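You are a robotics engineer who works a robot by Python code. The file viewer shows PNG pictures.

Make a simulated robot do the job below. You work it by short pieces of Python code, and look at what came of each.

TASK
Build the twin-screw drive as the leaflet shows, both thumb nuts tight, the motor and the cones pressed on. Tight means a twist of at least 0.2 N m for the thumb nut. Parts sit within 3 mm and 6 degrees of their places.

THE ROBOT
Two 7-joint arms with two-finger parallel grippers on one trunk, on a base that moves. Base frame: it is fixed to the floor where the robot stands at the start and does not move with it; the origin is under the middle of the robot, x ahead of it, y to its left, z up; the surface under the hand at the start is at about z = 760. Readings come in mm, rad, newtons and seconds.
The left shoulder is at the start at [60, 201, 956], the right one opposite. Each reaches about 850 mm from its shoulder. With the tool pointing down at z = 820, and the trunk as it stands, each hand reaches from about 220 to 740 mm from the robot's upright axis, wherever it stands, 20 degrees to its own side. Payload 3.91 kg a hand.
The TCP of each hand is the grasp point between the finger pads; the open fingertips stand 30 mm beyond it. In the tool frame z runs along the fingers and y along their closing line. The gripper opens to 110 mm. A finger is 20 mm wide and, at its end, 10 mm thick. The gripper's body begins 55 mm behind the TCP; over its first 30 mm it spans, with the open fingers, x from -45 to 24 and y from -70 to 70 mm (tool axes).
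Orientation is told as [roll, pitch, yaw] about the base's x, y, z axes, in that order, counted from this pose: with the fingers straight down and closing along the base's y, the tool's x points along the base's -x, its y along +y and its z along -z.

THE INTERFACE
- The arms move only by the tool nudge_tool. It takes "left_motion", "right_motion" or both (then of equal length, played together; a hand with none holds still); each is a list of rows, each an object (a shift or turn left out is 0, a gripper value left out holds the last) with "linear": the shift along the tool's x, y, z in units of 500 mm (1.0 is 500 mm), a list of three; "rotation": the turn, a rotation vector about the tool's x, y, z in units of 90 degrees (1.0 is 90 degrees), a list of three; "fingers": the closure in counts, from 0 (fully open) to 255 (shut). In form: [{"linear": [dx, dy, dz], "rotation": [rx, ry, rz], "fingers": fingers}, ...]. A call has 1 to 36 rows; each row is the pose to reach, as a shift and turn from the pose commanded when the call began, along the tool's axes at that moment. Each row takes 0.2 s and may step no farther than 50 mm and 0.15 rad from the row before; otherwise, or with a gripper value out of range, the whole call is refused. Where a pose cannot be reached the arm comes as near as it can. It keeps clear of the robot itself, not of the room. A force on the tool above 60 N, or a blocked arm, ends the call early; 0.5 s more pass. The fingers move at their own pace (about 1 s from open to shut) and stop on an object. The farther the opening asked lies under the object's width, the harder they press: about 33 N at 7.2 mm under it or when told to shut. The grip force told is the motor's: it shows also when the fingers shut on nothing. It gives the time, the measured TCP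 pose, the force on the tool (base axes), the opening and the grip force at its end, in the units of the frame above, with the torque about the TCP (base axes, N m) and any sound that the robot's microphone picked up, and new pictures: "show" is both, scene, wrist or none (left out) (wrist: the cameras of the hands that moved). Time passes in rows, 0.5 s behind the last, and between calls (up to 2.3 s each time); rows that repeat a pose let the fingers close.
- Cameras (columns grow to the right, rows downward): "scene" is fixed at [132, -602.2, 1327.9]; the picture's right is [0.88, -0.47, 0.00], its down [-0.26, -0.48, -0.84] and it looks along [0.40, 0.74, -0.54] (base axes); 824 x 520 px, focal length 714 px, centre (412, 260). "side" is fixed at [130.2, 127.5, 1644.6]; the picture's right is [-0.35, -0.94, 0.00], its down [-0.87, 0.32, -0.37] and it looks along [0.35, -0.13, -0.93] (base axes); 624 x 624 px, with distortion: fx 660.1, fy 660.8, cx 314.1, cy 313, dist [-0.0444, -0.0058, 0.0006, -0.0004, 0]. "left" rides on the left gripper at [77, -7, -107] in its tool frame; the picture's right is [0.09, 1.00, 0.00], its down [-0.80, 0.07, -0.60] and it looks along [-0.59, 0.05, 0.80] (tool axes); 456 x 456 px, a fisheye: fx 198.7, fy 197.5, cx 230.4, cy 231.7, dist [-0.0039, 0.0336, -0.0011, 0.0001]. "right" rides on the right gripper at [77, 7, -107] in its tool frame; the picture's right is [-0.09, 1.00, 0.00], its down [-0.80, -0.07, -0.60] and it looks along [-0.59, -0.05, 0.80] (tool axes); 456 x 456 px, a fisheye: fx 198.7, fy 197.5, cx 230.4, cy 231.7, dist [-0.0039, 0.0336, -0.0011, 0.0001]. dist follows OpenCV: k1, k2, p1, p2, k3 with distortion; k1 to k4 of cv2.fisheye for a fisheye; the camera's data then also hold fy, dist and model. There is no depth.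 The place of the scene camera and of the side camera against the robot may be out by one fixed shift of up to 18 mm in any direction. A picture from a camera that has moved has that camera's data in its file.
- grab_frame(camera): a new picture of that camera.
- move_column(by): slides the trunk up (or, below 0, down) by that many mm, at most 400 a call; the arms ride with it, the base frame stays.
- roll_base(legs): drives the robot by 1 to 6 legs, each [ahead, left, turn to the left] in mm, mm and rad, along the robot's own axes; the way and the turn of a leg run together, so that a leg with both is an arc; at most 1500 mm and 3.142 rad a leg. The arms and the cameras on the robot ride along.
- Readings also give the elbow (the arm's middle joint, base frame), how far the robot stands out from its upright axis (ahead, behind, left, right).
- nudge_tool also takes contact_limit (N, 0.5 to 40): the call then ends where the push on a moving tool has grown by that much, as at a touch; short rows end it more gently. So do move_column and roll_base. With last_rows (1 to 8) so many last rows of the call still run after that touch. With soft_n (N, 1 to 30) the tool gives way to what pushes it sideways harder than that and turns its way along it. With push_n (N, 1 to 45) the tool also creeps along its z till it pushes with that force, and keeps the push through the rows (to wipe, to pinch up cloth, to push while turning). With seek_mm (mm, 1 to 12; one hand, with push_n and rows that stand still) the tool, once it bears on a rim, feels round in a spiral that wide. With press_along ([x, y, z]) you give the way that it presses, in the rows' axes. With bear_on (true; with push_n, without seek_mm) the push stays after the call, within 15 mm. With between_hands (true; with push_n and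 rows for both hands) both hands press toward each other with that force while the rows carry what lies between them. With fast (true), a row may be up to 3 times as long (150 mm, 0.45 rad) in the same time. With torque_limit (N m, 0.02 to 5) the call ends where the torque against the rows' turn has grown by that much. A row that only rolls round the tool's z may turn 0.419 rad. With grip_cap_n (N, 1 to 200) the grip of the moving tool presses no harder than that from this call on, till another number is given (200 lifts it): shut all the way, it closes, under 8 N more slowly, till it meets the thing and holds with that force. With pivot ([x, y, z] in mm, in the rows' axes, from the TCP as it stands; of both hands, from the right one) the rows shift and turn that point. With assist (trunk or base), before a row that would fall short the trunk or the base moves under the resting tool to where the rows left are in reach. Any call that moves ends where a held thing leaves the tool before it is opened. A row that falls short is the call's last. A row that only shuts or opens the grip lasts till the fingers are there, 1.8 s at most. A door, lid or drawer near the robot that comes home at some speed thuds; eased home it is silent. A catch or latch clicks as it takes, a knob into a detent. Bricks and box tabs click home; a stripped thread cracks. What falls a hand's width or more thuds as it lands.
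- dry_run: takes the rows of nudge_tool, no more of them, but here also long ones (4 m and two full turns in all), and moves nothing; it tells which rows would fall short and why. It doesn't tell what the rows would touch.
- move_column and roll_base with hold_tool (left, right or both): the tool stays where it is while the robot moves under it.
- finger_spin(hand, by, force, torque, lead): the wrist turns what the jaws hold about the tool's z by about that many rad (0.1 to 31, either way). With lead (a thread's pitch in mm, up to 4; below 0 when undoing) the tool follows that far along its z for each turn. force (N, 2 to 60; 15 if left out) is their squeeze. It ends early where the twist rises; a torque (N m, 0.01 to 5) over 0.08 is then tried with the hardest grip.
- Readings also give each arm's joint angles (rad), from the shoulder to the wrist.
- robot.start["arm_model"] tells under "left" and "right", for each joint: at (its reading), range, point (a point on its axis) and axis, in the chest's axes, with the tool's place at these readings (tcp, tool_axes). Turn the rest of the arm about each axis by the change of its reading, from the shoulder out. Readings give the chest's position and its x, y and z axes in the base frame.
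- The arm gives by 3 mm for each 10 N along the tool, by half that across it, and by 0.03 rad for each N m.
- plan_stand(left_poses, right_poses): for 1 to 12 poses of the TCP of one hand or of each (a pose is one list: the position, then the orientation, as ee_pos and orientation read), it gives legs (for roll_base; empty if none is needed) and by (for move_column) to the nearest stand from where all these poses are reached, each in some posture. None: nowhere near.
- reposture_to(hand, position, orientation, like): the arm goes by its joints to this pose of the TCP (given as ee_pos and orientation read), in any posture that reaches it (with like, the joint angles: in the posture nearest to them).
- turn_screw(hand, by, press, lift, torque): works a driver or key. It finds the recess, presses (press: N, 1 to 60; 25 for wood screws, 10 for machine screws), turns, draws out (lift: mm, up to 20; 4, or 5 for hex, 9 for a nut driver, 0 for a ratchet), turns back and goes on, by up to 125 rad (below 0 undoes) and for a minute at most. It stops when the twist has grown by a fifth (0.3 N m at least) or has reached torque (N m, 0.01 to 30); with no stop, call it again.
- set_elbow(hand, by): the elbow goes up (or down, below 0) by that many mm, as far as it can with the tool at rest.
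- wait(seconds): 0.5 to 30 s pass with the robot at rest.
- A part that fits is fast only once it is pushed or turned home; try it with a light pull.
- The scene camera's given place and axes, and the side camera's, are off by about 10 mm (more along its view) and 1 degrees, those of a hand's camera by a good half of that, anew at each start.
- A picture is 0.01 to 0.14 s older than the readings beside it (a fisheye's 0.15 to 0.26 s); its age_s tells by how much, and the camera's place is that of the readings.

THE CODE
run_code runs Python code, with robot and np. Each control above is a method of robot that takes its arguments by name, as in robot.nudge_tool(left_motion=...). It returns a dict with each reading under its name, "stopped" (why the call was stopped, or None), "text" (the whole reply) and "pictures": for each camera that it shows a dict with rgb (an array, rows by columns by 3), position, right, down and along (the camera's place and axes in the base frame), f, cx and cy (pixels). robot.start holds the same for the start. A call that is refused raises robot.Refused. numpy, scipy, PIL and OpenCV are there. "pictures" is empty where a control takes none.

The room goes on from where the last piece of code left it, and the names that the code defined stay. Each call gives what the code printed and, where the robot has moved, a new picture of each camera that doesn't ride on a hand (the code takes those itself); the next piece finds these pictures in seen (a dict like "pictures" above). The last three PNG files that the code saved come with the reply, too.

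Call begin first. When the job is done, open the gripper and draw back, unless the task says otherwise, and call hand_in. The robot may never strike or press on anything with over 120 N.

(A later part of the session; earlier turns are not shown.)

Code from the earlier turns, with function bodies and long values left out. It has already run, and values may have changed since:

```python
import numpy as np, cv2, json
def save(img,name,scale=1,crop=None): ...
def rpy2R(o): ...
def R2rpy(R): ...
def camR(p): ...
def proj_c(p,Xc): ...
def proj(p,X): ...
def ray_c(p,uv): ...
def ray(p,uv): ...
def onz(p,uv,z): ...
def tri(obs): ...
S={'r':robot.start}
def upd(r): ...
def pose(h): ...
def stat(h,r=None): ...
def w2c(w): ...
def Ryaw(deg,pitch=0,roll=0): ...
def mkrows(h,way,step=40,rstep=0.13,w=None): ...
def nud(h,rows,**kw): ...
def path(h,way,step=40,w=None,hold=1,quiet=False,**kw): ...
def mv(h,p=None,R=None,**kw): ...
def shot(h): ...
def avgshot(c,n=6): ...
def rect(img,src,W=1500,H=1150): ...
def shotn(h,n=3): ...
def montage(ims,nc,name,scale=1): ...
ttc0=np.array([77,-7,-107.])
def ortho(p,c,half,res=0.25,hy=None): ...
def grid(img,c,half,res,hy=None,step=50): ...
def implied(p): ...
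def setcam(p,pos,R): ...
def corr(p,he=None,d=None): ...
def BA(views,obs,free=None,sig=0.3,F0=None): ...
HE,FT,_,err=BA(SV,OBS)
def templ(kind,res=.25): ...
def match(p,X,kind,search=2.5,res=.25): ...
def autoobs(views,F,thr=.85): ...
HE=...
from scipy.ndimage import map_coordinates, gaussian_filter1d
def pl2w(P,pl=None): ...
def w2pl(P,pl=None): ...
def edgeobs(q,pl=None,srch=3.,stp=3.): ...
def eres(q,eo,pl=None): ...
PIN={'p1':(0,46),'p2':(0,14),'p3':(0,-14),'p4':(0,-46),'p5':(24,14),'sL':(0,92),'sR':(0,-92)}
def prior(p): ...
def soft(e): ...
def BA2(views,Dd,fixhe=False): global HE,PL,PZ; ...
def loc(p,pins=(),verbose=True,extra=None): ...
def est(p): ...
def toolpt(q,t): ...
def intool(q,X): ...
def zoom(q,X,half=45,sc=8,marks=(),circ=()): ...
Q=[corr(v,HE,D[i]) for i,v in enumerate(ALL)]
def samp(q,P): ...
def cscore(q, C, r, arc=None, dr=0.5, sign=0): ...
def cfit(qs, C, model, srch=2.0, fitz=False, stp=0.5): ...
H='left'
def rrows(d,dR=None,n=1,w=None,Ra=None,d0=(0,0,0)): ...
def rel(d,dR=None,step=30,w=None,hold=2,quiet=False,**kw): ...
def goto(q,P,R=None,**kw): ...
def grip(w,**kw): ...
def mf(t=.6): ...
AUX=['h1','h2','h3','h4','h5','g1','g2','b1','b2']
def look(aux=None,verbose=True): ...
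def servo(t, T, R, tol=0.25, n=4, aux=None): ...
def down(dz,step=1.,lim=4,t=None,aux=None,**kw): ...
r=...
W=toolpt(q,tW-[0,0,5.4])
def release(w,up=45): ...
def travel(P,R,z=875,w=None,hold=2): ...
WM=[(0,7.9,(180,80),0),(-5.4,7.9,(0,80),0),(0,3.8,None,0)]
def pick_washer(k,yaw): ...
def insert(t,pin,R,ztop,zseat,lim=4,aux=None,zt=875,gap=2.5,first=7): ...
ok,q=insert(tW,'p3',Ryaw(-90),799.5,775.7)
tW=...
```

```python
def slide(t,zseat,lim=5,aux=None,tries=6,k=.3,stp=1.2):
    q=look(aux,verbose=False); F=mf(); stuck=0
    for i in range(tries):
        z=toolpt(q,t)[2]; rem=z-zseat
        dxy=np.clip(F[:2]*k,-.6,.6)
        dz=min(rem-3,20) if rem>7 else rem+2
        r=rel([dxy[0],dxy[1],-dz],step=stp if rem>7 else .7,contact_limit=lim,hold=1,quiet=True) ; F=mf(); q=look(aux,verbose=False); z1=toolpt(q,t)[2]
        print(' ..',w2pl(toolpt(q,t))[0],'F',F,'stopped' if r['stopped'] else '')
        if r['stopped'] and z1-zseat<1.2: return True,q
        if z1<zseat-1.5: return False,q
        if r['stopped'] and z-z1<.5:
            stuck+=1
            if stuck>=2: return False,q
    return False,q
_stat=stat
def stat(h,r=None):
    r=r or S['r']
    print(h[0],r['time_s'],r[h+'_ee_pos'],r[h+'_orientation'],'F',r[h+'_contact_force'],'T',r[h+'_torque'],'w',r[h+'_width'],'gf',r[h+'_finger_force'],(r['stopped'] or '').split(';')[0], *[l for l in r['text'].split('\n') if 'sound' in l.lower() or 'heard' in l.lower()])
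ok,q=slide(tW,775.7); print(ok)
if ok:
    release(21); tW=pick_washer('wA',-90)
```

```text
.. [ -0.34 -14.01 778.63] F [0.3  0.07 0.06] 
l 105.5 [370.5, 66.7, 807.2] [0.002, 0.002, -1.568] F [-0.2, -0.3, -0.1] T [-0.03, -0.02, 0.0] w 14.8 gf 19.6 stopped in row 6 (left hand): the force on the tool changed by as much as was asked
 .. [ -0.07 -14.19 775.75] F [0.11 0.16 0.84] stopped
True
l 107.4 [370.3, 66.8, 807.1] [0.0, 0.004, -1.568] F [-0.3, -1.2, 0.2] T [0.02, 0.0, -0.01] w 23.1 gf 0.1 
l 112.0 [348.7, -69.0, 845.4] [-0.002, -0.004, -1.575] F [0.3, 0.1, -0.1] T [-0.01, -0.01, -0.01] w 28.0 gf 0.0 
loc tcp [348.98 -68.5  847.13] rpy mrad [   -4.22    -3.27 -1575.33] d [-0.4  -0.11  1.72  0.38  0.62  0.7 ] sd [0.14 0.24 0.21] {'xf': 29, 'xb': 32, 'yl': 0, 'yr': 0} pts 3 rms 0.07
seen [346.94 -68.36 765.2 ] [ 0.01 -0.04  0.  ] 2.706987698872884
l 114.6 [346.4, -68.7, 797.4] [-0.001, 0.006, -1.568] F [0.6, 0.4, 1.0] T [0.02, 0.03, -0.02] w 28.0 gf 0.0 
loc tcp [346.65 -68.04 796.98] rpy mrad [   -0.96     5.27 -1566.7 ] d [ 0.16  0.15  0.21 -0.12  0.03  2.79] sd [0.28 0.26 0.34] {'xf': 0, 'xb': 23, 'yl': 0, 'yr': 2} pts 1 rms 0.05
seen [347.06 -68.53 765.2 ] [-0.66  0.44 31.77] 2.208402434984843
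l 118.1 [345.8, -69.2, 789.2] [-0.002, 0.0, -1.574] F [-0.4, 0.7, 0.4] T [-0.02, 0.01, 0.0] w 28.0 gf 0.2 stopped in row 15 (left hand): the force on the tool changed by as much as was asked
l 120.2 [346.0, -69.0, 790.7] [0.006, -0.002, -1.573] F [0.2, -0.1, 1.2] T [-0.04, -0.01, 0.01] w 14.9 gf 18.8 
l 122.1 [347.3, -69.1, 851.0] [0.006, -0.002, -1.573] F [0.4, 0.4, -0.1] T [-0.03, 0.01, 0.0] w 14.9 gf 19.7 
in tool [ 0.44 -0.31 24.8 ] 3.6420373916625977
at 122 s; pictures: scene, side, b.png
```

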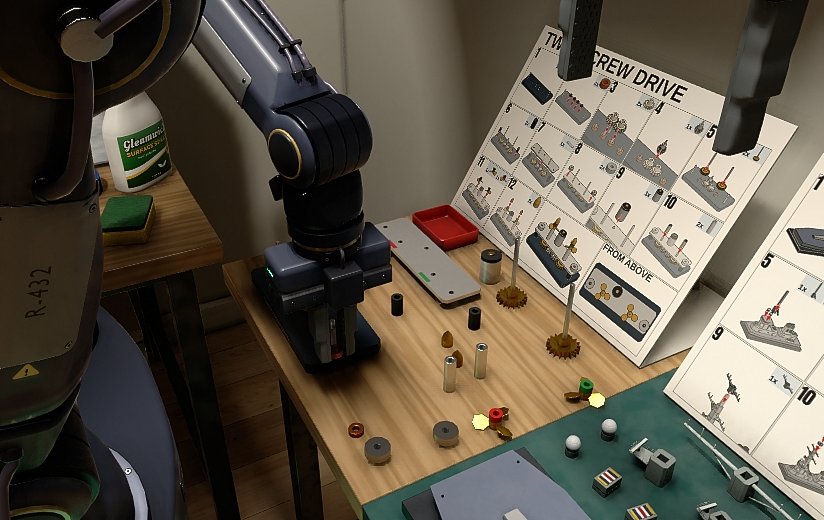

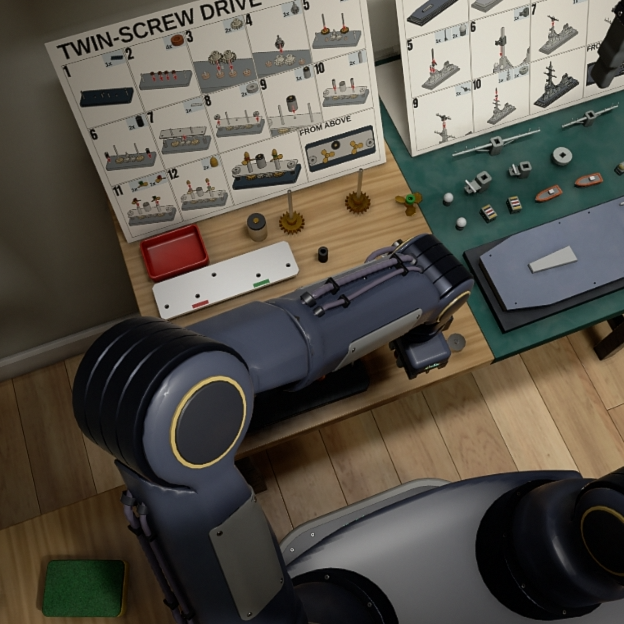

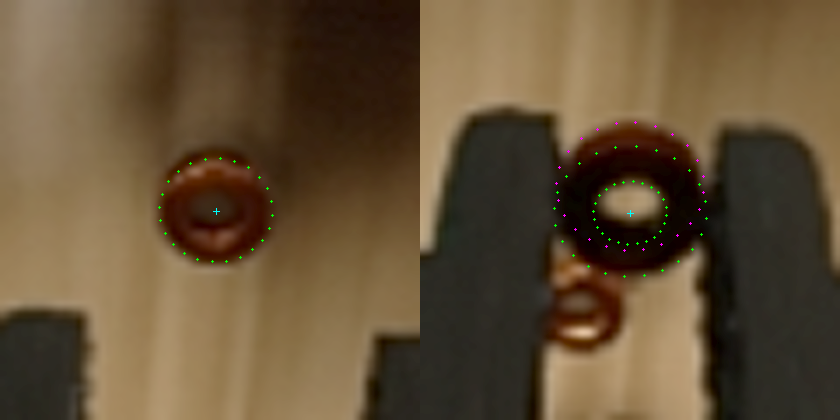

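```python
def insert(t,pin,R,ztop,zseat,lim=5,aux=None,zt=875,gap=2.5):
    T=pl2w([*PIN[pin],ztop])[0]
    travel(T+[0,0,9]-R@t,R,z=zt)
    q=servo(t,T+[0,0,gap],R,aux=aux,tol=.35,n=3)
    r,q=down(7,.7,lim,t=t,aux=aux)
    if toolpt(q,t)[2]>ztop-2: print('not entered'); return False,q
    return slide(t,zseat,lim,aux)
ok,q=insert(tW,'p2',Ryaw(-135),799.5,775.7); print(ok)
if ok:
    release(20); tW=pick_washer('wB',-90)
```

```text
l 125.2 [371.4, 94.5, 837.9] [0.004, 0.001, -2.35] F [0.1, 0.2, 0.3] T [-0.02, -0.03, 0.0] w 14.9 gf 19.6 
 servo err [-0.93  0.83 -4.87] rot mrad [ 0.85  3.14 -3.66] sd [0.06 0.09 0.08]
 servo err [-0.64 -0.77 -0.19] rot mrad [ 0.89  4.41 -6.14] sd [0.06 0.1  0.09]
 servo err [-0.13 -0.08  0.08] rot mrad [ 0.55  3.41 -6.56] sd [0.06 0.09 0.08]
l 128.9 [371.4, 94.3, 828.2] [0.002, -0.001, -2.35] F [-1.3, 1.4, 1.2] T [0.02, 0.06, 0.01] w 14.9 gf 19.1 stopped in row 9 (left hand): the force on the tool changed by as much as was asked
 ->tcp [371.64  94.56 827.96] F [-0.77  0.18  0.76] T [-0.02, 0.06, 0.01] w 14.9 pt(plate) [  0.65  14.03 797.76]
not entered
False
at 130 s; pictures: scene, side
```

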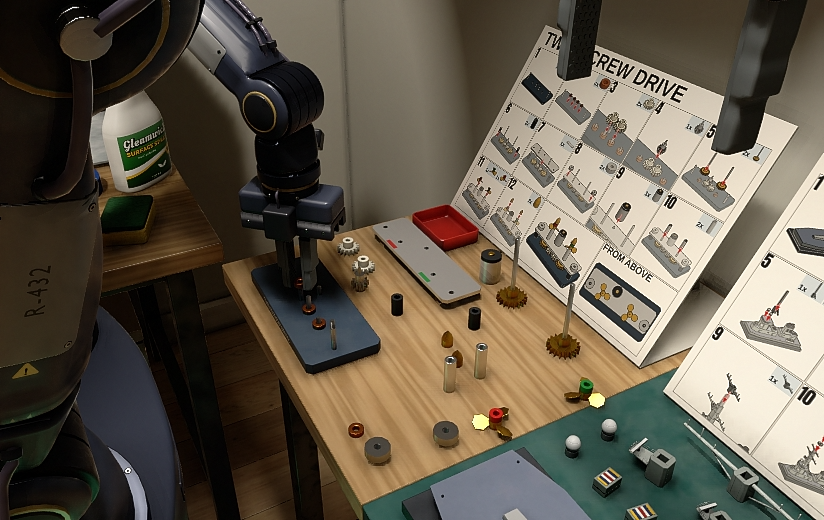

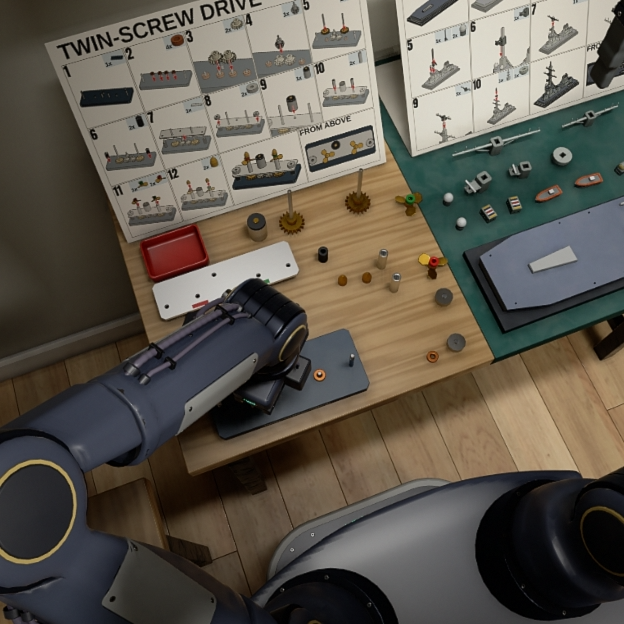

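```python
rel([-.7,0,0],hold=1)
ok,q=slide(tW,775.7); print(ok)
if ok:
    release(20); tW=pick_washer('wB',-90)
```

```text
l 130.3 [368.9, 95.7, 828.0] [0.004, 0.001, -2.35] F [0.1, 0.5, 0.8] T [0.0, 0.02, -0.01] w 14.9 gf 19.1 
 .. [  0.1   14.1  779.82] F [-0.19  0.23  0.  ] 
l 137.0 [369.8, 95.0, 807.1] [0.004, -0.001, -2.35] F [0.6, -0.9, -0.3] T [-0.03, 0.0, 0.02] w 14.9 gf 19.4 stopped in row 7 (left hand): the force on the tool changed by as much as was asked
 .. [  0.19  14.05 776.02] F [-1.05 -0.21  0.69] stopped
True
l 138.6 [370.2, 95.1, 807.0] [0.0, -0.004, -2.35] F [0.8, 0.3, -0.3] T [0.01, 0.0, 0.01] w 21.6 gf 0.1 
l 144.4 [346.4, -123.8, 845.5] [0.004, 0.003, -1.576] F [0.4, -0.3, 0.0] T [0.01, 0.02, -0.03] w 28.0 gf 0.1 
loc tcp [ 345.61 -124.31  844.98] rpy mrad [    3.71     2.43 -1576.57] d [-0.33 -0.5   0.34 -0.09 -0.35 -0.4 ] sd [0.35 0.44 0.4 ] {'xf': 0, 'xb': 13, 'yl': 0, 'yr': 0} pts 1 rms 0.04
seen [ 344.62 -125.27  765.2 ] [ 0.41 -1.46  0.  ] 2.72371514638265
l 146.9 [341.6, -124.7, 798.0] [-0.003, -0.001, -1.569] F [0.6, 0.5, 0.6] T [-0.01, 0.0, -0.02] w 28.0 gf 0.0 
loc tcp [ 342.68 -124.32  798.11] rpy mrad [   -3.82    -1.61 -1568.79] d [ 0.2  -0.    0.14  0.06 -0.05 -0.58] sd [0.48 0.7  0.6 ] {'xf': 0, 'xb': 4, 'yl': 0, 'yr': 0} pts 0 rms 0.03
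seen [ 343.2  -123.17  765.2 ] [ 1.19  0.65 32.91] 2.1936262448628745
l 150.4 [344.2, -125.4, 790.4] [-0.003, -0.001, -1.569] F [0.3, -0.9, 0.6] T [0.0, -0.03, 0.01] w 28.0 gf 0.0 stopped in row 15 (left hand): the force on the tool changed by as much as was asked
l 152.3 [344.2, -125.6, 790.2] [0.0, -0.004, -1.572] F [0.4, -1.1, 0.9] T [-0.02, 0.01, 0.01] w 14.9 gf 19.3 
l 154.1 [343.4, -126.3, 849.5] [0.0, -0.004, -1.572] F [-0.3, 0.0, 0.7] T [0.0, -0.02, -0.01] w 14.9 gf 19.8 
in tool [ 0.75 -0.   24.8 ] 3.0557556947072344
at 154 s; pictures: scene, side, b.png
```

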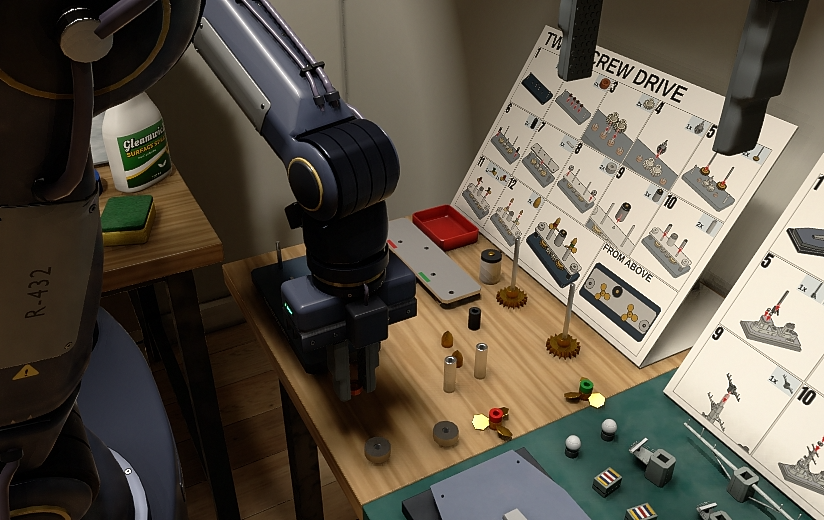

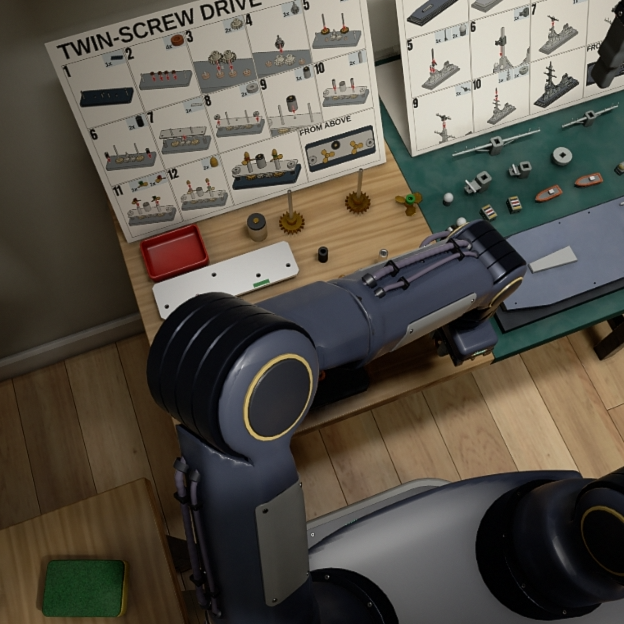

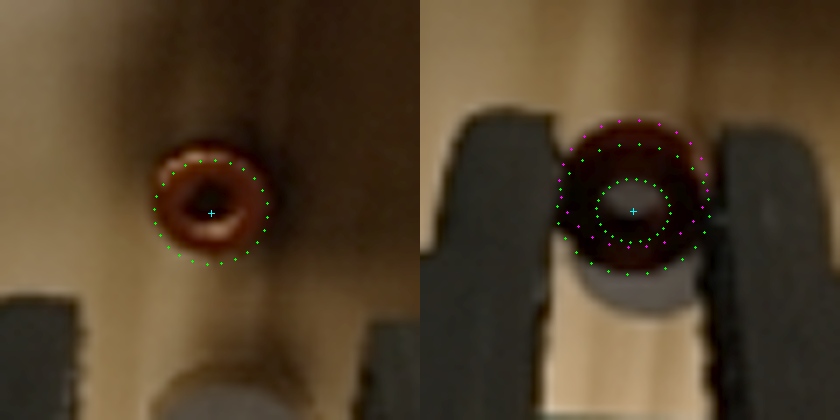

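```python
YC=-0.35
def insert(t,pin,R,ztop,zseat,lim=5,aux=None,zt=875,gap=2.0,go=True,dmax=None):
    T=pl2w([*PIN[pin],ztop])[0]
    if go: travel(T+[0,0,9]-R@t,R,z=zt)
    q=servo(t,T+[0,0,gap],R,aux=aux,tol=.35,n=3)
    r,q=down(6.5,.7,lim,t=t,aux=aux)
    for i in range(3):
        if toolpt(q,t)[2]<ztop-3.5: break
        e=(T-toolpt(q,t))*[1,1,0]; F=mf()*[1,1,0]
        rel(np.clip(e+F*.25,-1.2,1.2)+[0,0,.3],hold=1,quiet=True)
        r,q=down(4,.7,lim,t=t,aux=aux)
    if toolpt(q,t)[2]>ztop-3: print('not entered'); return False,q
    if zseat is None: return True,q
    return slide(t,zseat,lim,aux)
tW[1]=YC
ok,q=insert(tW,'p1',Ryaw(-90),789.6,775.7); print(ok)
if ok:
    release(22)
    travel([478,140,850],Ryaw(-90),w=30)
    q=look(); save(q['rgb'],'a.png',2); qg=q
    save(np.hstack([ortho(q,[*FT[k][:2],768],24,.1) for k in('g1','g2')]),'b.png')
```

```text
l 157.2 [372.1, 126.9, 829.1] [0.0, 0.003, -1.571] F [-0.3, -0.3, -1.0] T [0.0, -0.01, -0.03] w 14.9 gf 19.9 
 servo err [-0.64 -0.15 -6.72] rot mrad [-1.05 -1.06  0.94] sd [0.07 0.19 0.14]
 servo err [0.42 0.25 0.6 ] rot mrad [-1.52 -1.16  0.35] sd [0.06 0.19 0.14]
 servo err [ 0.25 -0.49 -0.09] rot mrad [ 0.19 -0.54  1.15] sd [0.06 0.19 0.14]
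 servo err [-0.43  0.24 -0.72] rot mrad [-0.49 -0.18  0.01] sd [0.07 0.19 0.15]
l 162.2 [371.4, 125.6, 817.9] [0.0, 0.001, -1.571] F [-0.9, 0.0, 0.6] T [0.0, 0.03, 0.04] w 14.9 gf 20.3 stopped in row 11 (left hand): the force on the tool changed by as much as was asked
 ->tcp [372.24 125.76 817.03] F [-0.79 -0.08  0.87] T [0.02, 0.04, -0.02] w 14.9 pt(plate) [  0.23  45.49 786.83]
 ->tcp [372.05 125.97 812.88] F [ 0.02 -0.11 -0.23] T [-0.01, -0.02, -0.01] w 14.9 pt(plate) [  0.07  45.69 782.68]
 .. [  0.15  45.7  775.64] F [-1.38  0.03  2.56] 
l 171.6 [371.4, 126.0, 807.1] [0.0, 0.001, -1.571] F [-0.1, -1.2, 2.2] T [-0.01, 0.02, 0.0] w 14.9 gf 19.7 stopped in row 4 (left hand): the force on the tool changed by as much as was asked
 .. [  0.13  45.71 775.63] F [-0.41 -0.47  1.89] stopped
True
l 173.0 [371.4, 126.2, 807.0] [-0.002, 0.001, -1.571] F [0.8, -0.5, 0.9] T [-0.02, 0.0, 0.01] w 22.0 gf 0.0 
l 177.2 [477.1, 139.4, 848.7] [0.008, -0.002, -1.563] F [-0.4, -0.4, -0.6] T [-0.01, -0.01, 0.0] w 30.0 gf 0.0 
loc tcp [477.77 139.35 848.49] rpy mrad [    8.28     0.12 -1563.86] d [ 0.27 -0.6  -0.03  2.32 -1.41 -0.04] sd [0.1  0.09 0.15] {'xf': 56, 'xb': 0, 'yl': 0, 'yr': 0} pts 6 rms 0.21
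at 177 s; pictures: scene, side, a.png, b.png
```

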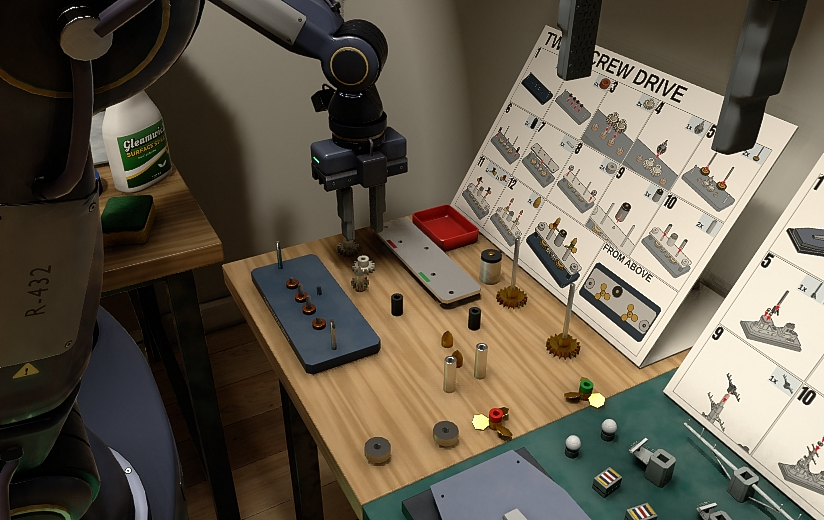

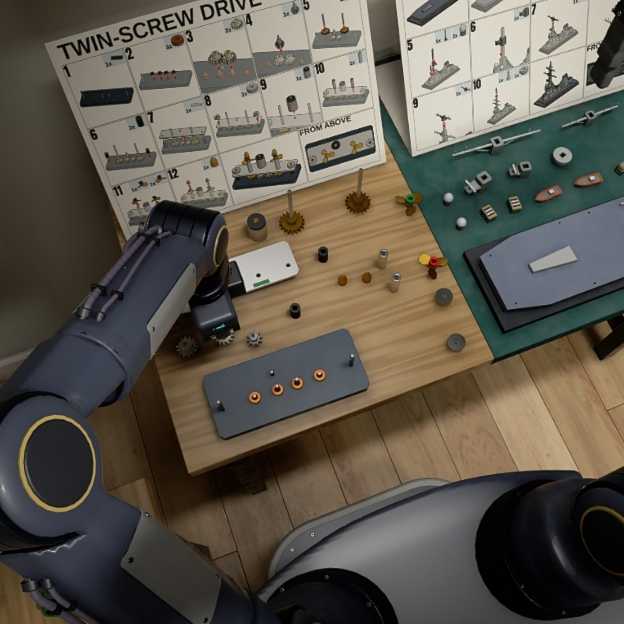

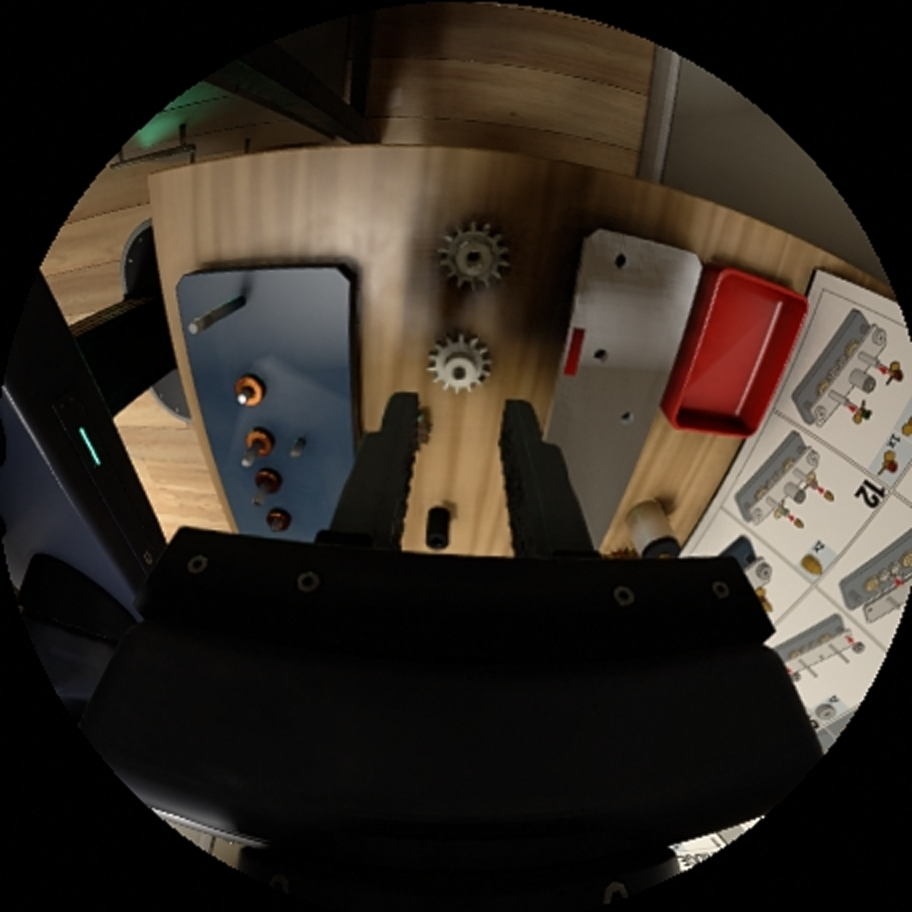

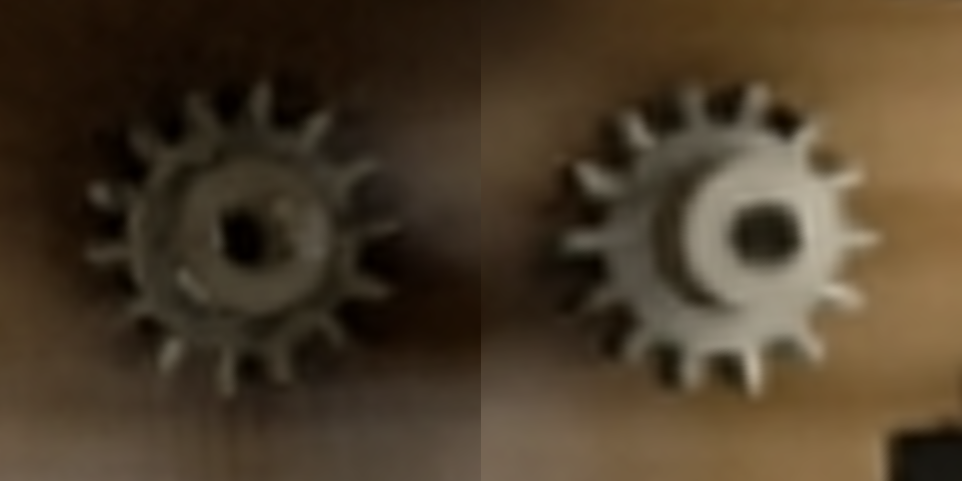

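```python
def phase(q,C,N,r1,r2,arc=None):
    th=np.linspace(0,2*np.pi,N*16,endpoint=False); rs=np.linspace(r1,r2,5)
    P=np.array(C)+np.stack([rs[:,None]*np.cos(th),rs[:,None]*np.sin(th),0*rs[:,None]*th],-1)
    v=samp(q,P); s=np.log(v[...,2].clip(0)+8).mean(0); s=s-gaussian_filter1d(s,12,mode='wrap')
    w=np.ones_like(th)
    if arc is not None: w=(np.abs((th-np.radians(arc[0])+np.pi)%(2*np.pi)-np.pi)<np.radians(arc[1]))*1.
    c=(w*s*np.exp(1j*N*th)).sum()/w.sum()
    return np.degrees(np.angle(c))/N,abs(c)/np.sqrt((w*s*s).sum()/w.sum())
def toothmarks(C,N,ph,r): 
    a=np.radians(ph+360/N*np.arange(N)); return list(np.array(C)+np.c_[r*np.cos(a),r*np.sin(a),0*a])
print({k:FT[k] for k in AUX})
for k in('g1','g2'):
    for qq in (qg,Q[16],Q[17]): print(k,phase(qq,[*FT[k][:2],767.5],14,12.5,14.5))
for qq in (qg,Q[16],Q[17]): print([(r,round(cscore(qq,FT['g2'],r,dr=.3),2)) for r in np.arange(2.75,8.1,.25).tolist()])
GM=[(0,7.,None,0),(0,3.4,None,1)]
X,sc=cfit(qg,FT['g2'],GM); print(X,sc)
grip(26)
r=goto(qg,[X[0],X[1],806],Ryaw(-90),step=15,contact_limit=4)
q=look(); X,sc=cfit(q,X,GM); print(X,sc,intool(q,X))
r=goto(q,[X[0],X[1],795],Ryaw(-90),step=.7,contact_limit=2.5,hold=0)
q=look(); X,sc=cfit(q,X,GM); print(X,sc,intool(q,X))
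save(zoom(q,X,40,8,[X],[(X,7),(X,3.4)]),'b.png')
```

```text
{'h1': array([542.24, 202.23, 777.25]), 'h2': array([542.47, 156.37, 777.14]), 'h3': array([566.48, 124.4 , 777.3 ]), 'h4': array([542.65,  64.37, 777.28]), 'h5': array([542.63,  18.53, 777.06]), 'g1': array([479.1 , 193.46, 777.64]), 'g2': array([477.33, 140.  , 777.94]), 'b1': array([473.16,  33.09, 784.36]), 'b2': array([542.95, -35.74, 784.17])}
g1 (np.float64(-7.26102051159138), np.float64(0.6332381010118847))
g1 (np.float64(-7.428956755362122), np.float64(0.5342840092048889))
g1 (np.float64(-7.878606620065149), np.float64(0.6460357675913154))
g2 (np.float64(-12.814445086942793), np.float64(0.5871130229177852))
g2 (np.float64(-12.122310497167673), np.float64(0.5965617377270227))
g2 (np.float64(-12.405718494795314), np.float64(0.6000727328764321))
[(2.75, 1.89), (3.0, 1.95), (3.25, 1.91), (3.5, 1.79), (3.75, 1.61), (4.0, 1.39), (4.25, 1.12), (4.5, 0.87), (4.75, 0.72), (5.0, 0.63), (5.25, 0.58), (5.5, 0.55), (5.75, 0.56), (6.0, 0.65), (6.25, 0.77), (6.5, 0.89), (6.75, 1.03), (7.0, 1.14), (7.25, 1.22), (7.5, 1.27), (7.75, 1.27), (8.0, 1.23)]
[(2.75, 1.51), (3.0, 2.1), (3.25, 2.3), (3.5, 2.12), (3.75, 1.68), (4.0, 1.21), (4.25, 0.86), (4.5, 0.66), (4.75, 0.55), (5.0, 0.57), (5.25, 0.54), (5.5, 0.52), (5.75, 0.52), (6.0, 0.56), (6.25, 0.61), (6.5, 0.58), (6.75, 0.87), (7.0, 1.32), (7.25, 1.68), (7.5, 1.82), (7.75, 1.71), (8.0, 1.36)]
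[(2.75, 1.56), (3.0, 1.64), (3.25, 1.68), (3.5, 1.65), (3.75, 1.57), (4.0, 1.42), (4.25, 1.25), (4.5, 1.08), (4.75, 0.91), (5.0, 0.74), (5.25, 0.62), (5.5, 0.64), (5.75, 0.72), (6.0, 0.82), (6.25, 0.91), (6.5, 0.99), (6.75, 1.06), (7.0, 1.1), (7.25, 1.12), (7.5, 1.1), (7.75, 1.05), (8.0, 0.97)]
[477.38 139.89 777.94] 4.48893928527832
l 178.0 [476.4, 139.9, 849.3] [0.002, -0.001, -1.563] F [-0.5, -1.0, -0.2] T [0.01, -0.01, 0.01] w 25.9 gf 0.2 
l 180.3 [475.7, 141.6, 807.0] [-0.008, 0.003, -1.573] F [0.2, -0.3, 0.8] T [-0.03, -0.01, -0.02] w 25.9 gf 0.0 
loc tcp [477.97 139.96 805.99] rpy mrad [   -4.57     2.8  -1569.34] d [ 2.1  -1.72 -0.19 -0.46 -3.98  3.74] sd [0.11 0.11 0.12] {'xf': 37, 'xb': 0, 'yl': 0, 'yr': 0} pts 3 rms 0.18
[477.91 139.46 777.94] 2.9638657569885254 [-0.58  0.06 28.06]
l 184.0 [476.7, 140.3, 797.9] [-0.002, -0.001, -1.574] F [-0.3, 0.5, 0.5] T [-0.02, 0.0, 0.01] w 25.9 gf 0.2 stopped in row 16 (left hand): the force on the tool changed by as much as was asked
loc tcp [477.77 140.12 798.44] rpy mrad [   -0.2     -0.12 -1568.9 ] d [ 0.51 -0.89  0.53  1.15 -0.12  4.89] sd [0.15 0.16 0.16] {'xf': 34, 'xb': 0, 'yl': 0, 'yr': 0} pts 1 rms 0.27
[477.47 139.73 777.94] 2.8284107049306235 [-0.39 -0.3  20.51]
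at 184 s; pictures: scene, side, b.png
```

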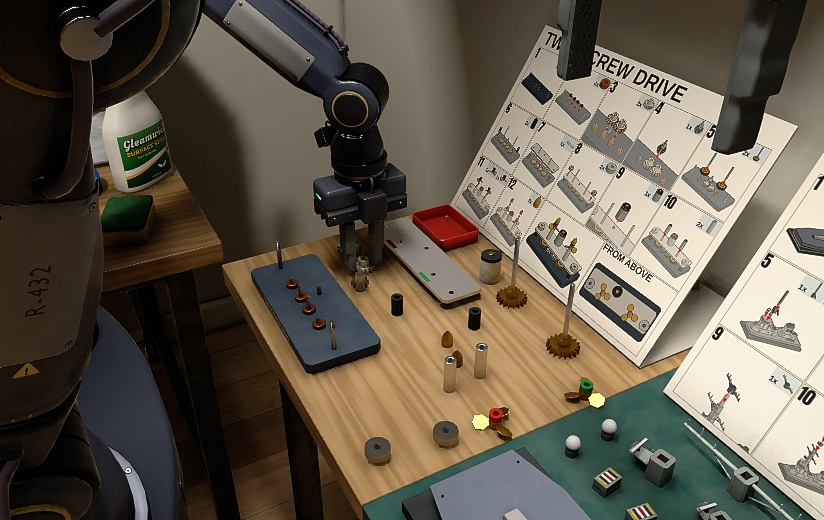

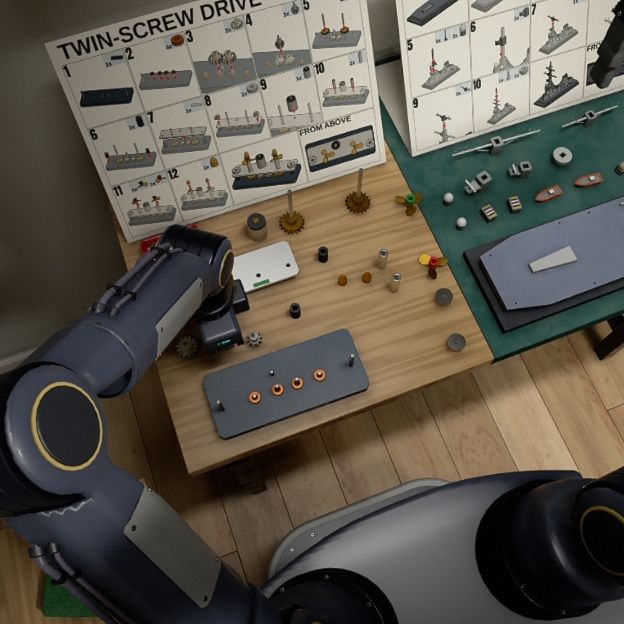

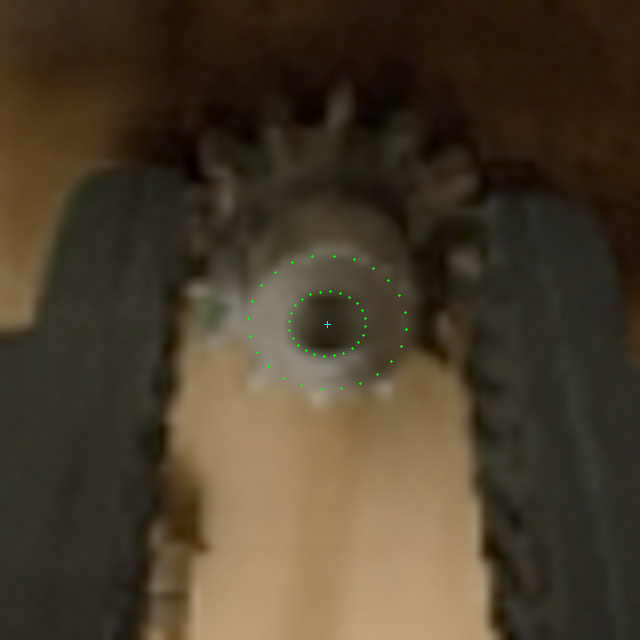

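```python
GM=[(0,7.5,None,0),(0,3.25,None,1)]
def lift_gear():
    rel([0,0,.7],hold=0,quiet=True); r=grip(0,grip_cap_n=22); assert 13<r['left_width']<16
    rel([0,0,15],step=8,hold=0,quiet=True); rel([0,0,40],hold=1)
    q=est(shotn(H)); W,sc=cfit(q,toolpt(q,[0,YC,20.7]),GM); t=intool(q,W); print('in tool',t,sc)
    C=toolpt(q,[t[0],YC,31]); yaw=np.degrees(R2rpy(q['iR'])[2])
    ph,s=phase(q,C,14,12.5,14.5,arc=(yaw+180,40)); print('phase',ph,s,'yaw',yaw)
    save(zoom(q,W,36,8,[W]+toothmarks(C,14,ph,15),[(W,7.5),(W,3.25)]),'b.png')
    return np.array([t[0],YC,38.7]),ph-yaw
AUX.remove('g2')
tG,phG=lift_gear()
ok,q=insert(tG,'p3',Ryaw(-90),799.5,781.2); print(ok)
```

```text
l 185.6 [478.4, 140.3, 798.1] [0.0, -0.003, -1.574] F [-0.3, -0.3, -1.1] T [0.0, -0.01, 0.0] w 13.0 gf 20.9 
Traceback (most recent call last):
  File "code27", line 12, in <module>
    tG,phG=lift_gear()
           ~~~~~~~~~^^
  File "code27", line 4, in lift_gear
    rel([0,0,.7],hold=0,quiet=True); r=grip(0,grip_cap_n=22); assert 13<r['left_width']<16
                                                                     ^^^^^^^^^^^^^^^^^^^^^
AssertionError
at 186 s; pictures: scene, side
```

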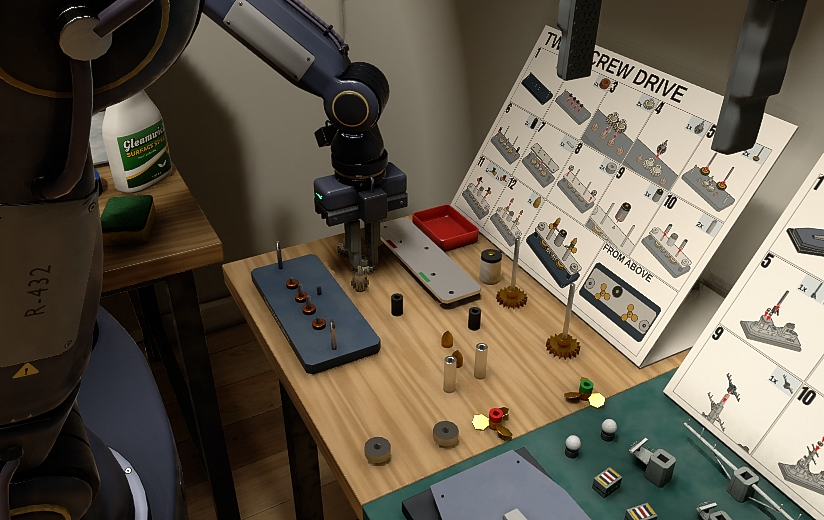

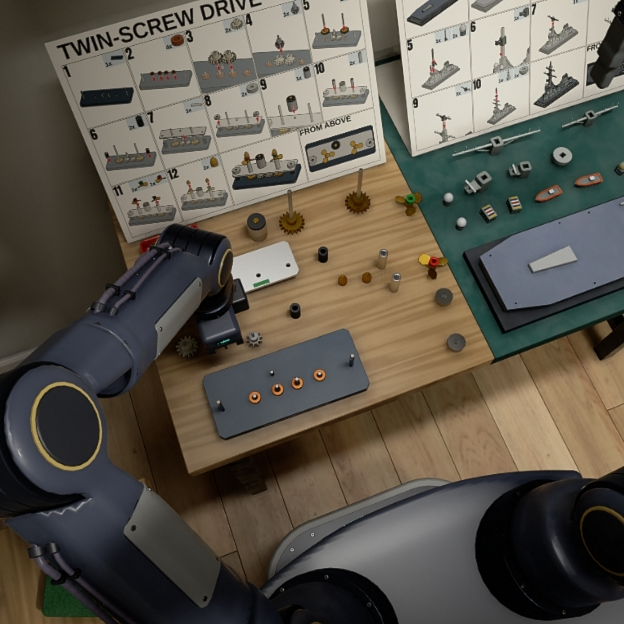

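```python
def lift_gear(dogrip=True):
    if dogrip:
        rel([0,0,.7],hold=0,quiet=True); r=grip(0,grip_cap_n=22); assert 12<r['left_width']<16
    rel([0,0,15],step=8,hold=0,quiet=True); rel([0,0,40],hold=1)
    q=est(shotn(H)); W,sc=cfit(q,toolpt(q,[0,YC,20.7]),GM); t=intool(q,W); print('in tool',t,sc)
    C=toolpt(q,[t[0],YC,31]); yaw=np.degrees(R2rpy(q['iR'])[2])
    ph,s=phase(q,C,14,12.5,14.5,arc=(yaw+180,40)); print('phase',ph,s,'yaw',yaw)
    save(zoom(q,W,36,8,[W]+toothmarks(C,14,ph,15),[(W,7.5),(W,3.25)]),'b.png')
    return np.array([t[0],YC,38.7]),ph-yaw
tG,phG=lift_gear(False)
ok,q=insert(tG,'p3',Ryaw(-90),799.5,781.2); print(ok)
```

```text
l 187.3 [477.3, 140.2, 854.6] [-0.002, -0.003, -1.574] F [-0.1, -0.8, -0.9] T [-0.01, 0.0, 0.02] w 13.0 gf 21.0 
in tool [-0.34  0.   20.7 ] 2.8230819702148438
phase -1.5985045599854621 0.40194450861278325 yaw -90.14061315385503
l 189.5 [372.1, 66.9, 847.0] [0.0, -0.001, -1.574] F [0.4, -0.3, 0.4] T [0.0, -0.03, 0.01] w 13.0 gf 21.3 
 servo err [-0.52  0.02 -7.04] rot mrad [ 1.19 -0.26  1.03] sd [0.06 0.13 0.11]
 servo err [0.31 0.33 0.05] rot mrad [ 1.66 -0.39 -0.43] sd [0.06 0.13 0.1 ]
 servo err [-0.31  0.5  -0.14] rot mrad [ 1.07 -0.55  0.59] sd [0.06 0.12 0.1 ]
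 servo err [ 0.03 -0.59  0.33] rot mrad [ 1.53 -0.65  0.5 ] sd [0.06 0.12 0.1 ]
 ->tcp [371.03  66.7  834.42] F [-0.44 -0.57 -0.6 ] T [0.0, -0.04, 0.01] w 13.0 pt(plate) [ -0.11 -14.76 795.73]
 .. [  0.01 -14.61 783.41] F [ 0.05 -0.12  0.15] 
 .. [ -0.26 -14.89 781.25] F [-0.04  0.49  4.81] 
l 202.1 [371.2, 66.2, 819.6] [0.0, -0.001, -1.574] F [1.0, -0.1, 0.3] T [-0.02, 0.05, 0.01] w 13.0 gf 21.0 stopped in row 4 (left hand): the force on the tool changed by as much as was asked
 .. [ -0.27 -14.9  781.31] F [-0.13 -0.45  0.92] stopped
True
at 203 s; pictures: scene, side, b.png
```

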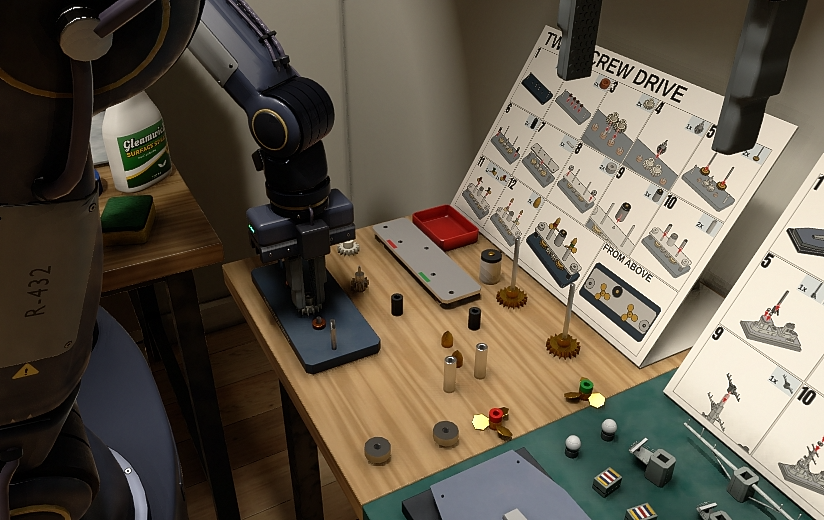

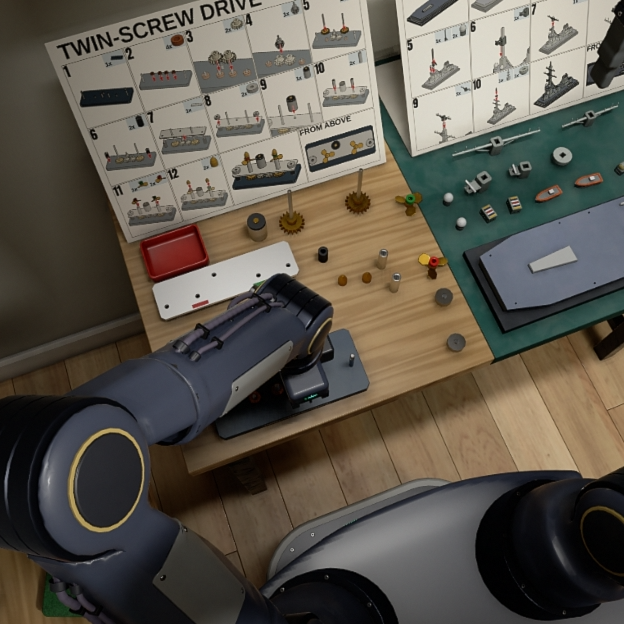

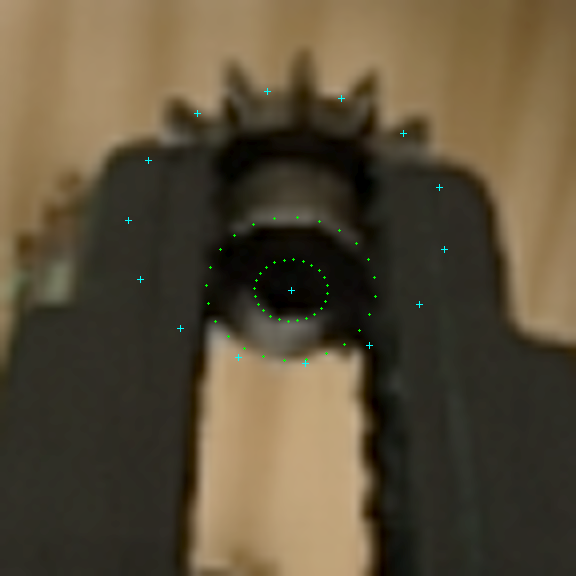

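```python
release(22)
def pinw(k,z): return pl2w([*PIN[k],z])[0]
def view_over(k,yaw,z=860,aux=None):
    T=pinw(k,z); R=Ryaw(yaw); c=R@(ttc0+HE[:3]); P=T-c*[1,1,0]*.8
    travel(P,R,z=z); return look(aux)
q=view_over('p3',0)
ph3,s=phase(q,pinw('p3',789),14,12.5,14.5); print(ph3,s)
a=zoom(q,pinw('p3',789),30,9,toothmarks(pinw('p3',789),14,ph3,15))
save(a,'a.png')
X=FT['g1'].copy(); R=Ryaw(-90)
travel([X[0],X[1],845],R,w=26)
q=look(); X,sc=cfit(q,X,GM); ph1,s=phase(q,[X[0],X[1],767.5],14,12.5,14.5); print(X,sc,ph1,s)
r=goto(q,[X[0],X[1],806],R,step=15,contact_limit=4)
q=look(); X,sc=cfit(q,X,GM); print(X,sc,intool(q,X))
r=goto(q,[X[0],X[1],795],R,step=.7,contact_limit=2.5,hold=0); assert r['stopped']
AUX.remove('g1')
tG,_=lift_gear()
```

```text
l 203.4 [371.2, 66.3, 819.3] [-0.002, -0.001, -1.574] F [0.2, -0.6, 0.3] T [0.0, 0.0, 0.02] w 22.0 gf 0.0 
l 208.9 [427.8, 72.0, 858.5] [-0.001, 0.0, 0.001] F [-1.0, 0.9, 0.4] T [-0.03, 0.0, 0.02] w 22.0 gf 0.1 
loc tcp [428.44  72.16 859.15] rpy mrad [-1.21  0.77  2.11] d [ 0.13 -0.21  0.33 -0.81  0.92  1.53] sd [0.07 0.12 0.08] {'xf': 57, 'xb': 43, 'yl': 22, 'yr': 25} pts 3 rms 0.30
-9.837992935493812 0.6080433573879718
l 213.2 [478.0, 191.0, 844.1] [0.001, -0.003, -1.571] F [-0.5, 0.4, -0.4] T [-0.01, 0.0, 0.02] w 26.2 gf 0.1 
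loc tcp [479.2  191.13 845.62] rpy mrad [    2.63    -1.34 -1569.57] d [ 0.03 -0.8   1.31  0.83 -1.93  0.79] sd [0.11 0.11 0.15] {'xf': 39, 'xb': 0, 'yl': 0, 'yr': 0} pts 5 rms 0.33
[479.26 193.02 777.64] 4.866082350413005 -6.927549900113381 0.5962663687428585
l 215.3 [478.3, 193.1, 805.4] [0.001, -0.003, -1.571] F [-0.4, -0.2, -0.6] T [0.01, -0.03, -0.01] w 26.2 gf 0.1 
loc tcp [479.09 193.49 805.3 ] rpy mrad [    0.84    -3.06 -1569.53] d [-0.03 -0.62  0.41  0.23 -0.05  0.84] sd [0.13 0.21 0.16] {'xf': 18, 'xb': 0, 'yl': 0, 'yr': 0} pts 1 rms 0.46
[479.36 192.89 777.64] 3.781139214833577 [-0.52  0.25 27.66]
l 218.7 [478.0, 192.3, 798.1] [-0.002, 0.005, -1.568] F [0.3, 0.1, 0.2] T [-0.02, -0.01, 0.02] w 26.2 gf 0.0 stopped in row 14 (left hand): the force on the tool changed by as much as was asked
l 220.3 [478.9, 192.9, 799.9] [-0.005, 0.007, -1.568] F [0.2, 0.4, 0.5] T [-0.01, 0.03, 0.01] w 13.1 gf 20.6 
l 222.0 [477.0, 194.8, 854.2] [-0.005, 0.007, -1.568] F [-0.3, 0.7, -0.7] T [0.0, 0.0, 0.02] w 13.1 gf 20.0 
in tool [ 0.01 -0.78 20.7 ] 2.7129340966542563
phase 2.724640070294595 0.49276694323765075 yaw -89.83618890957419
at 222 s; pictures: scene, side, a.png, b.png
```

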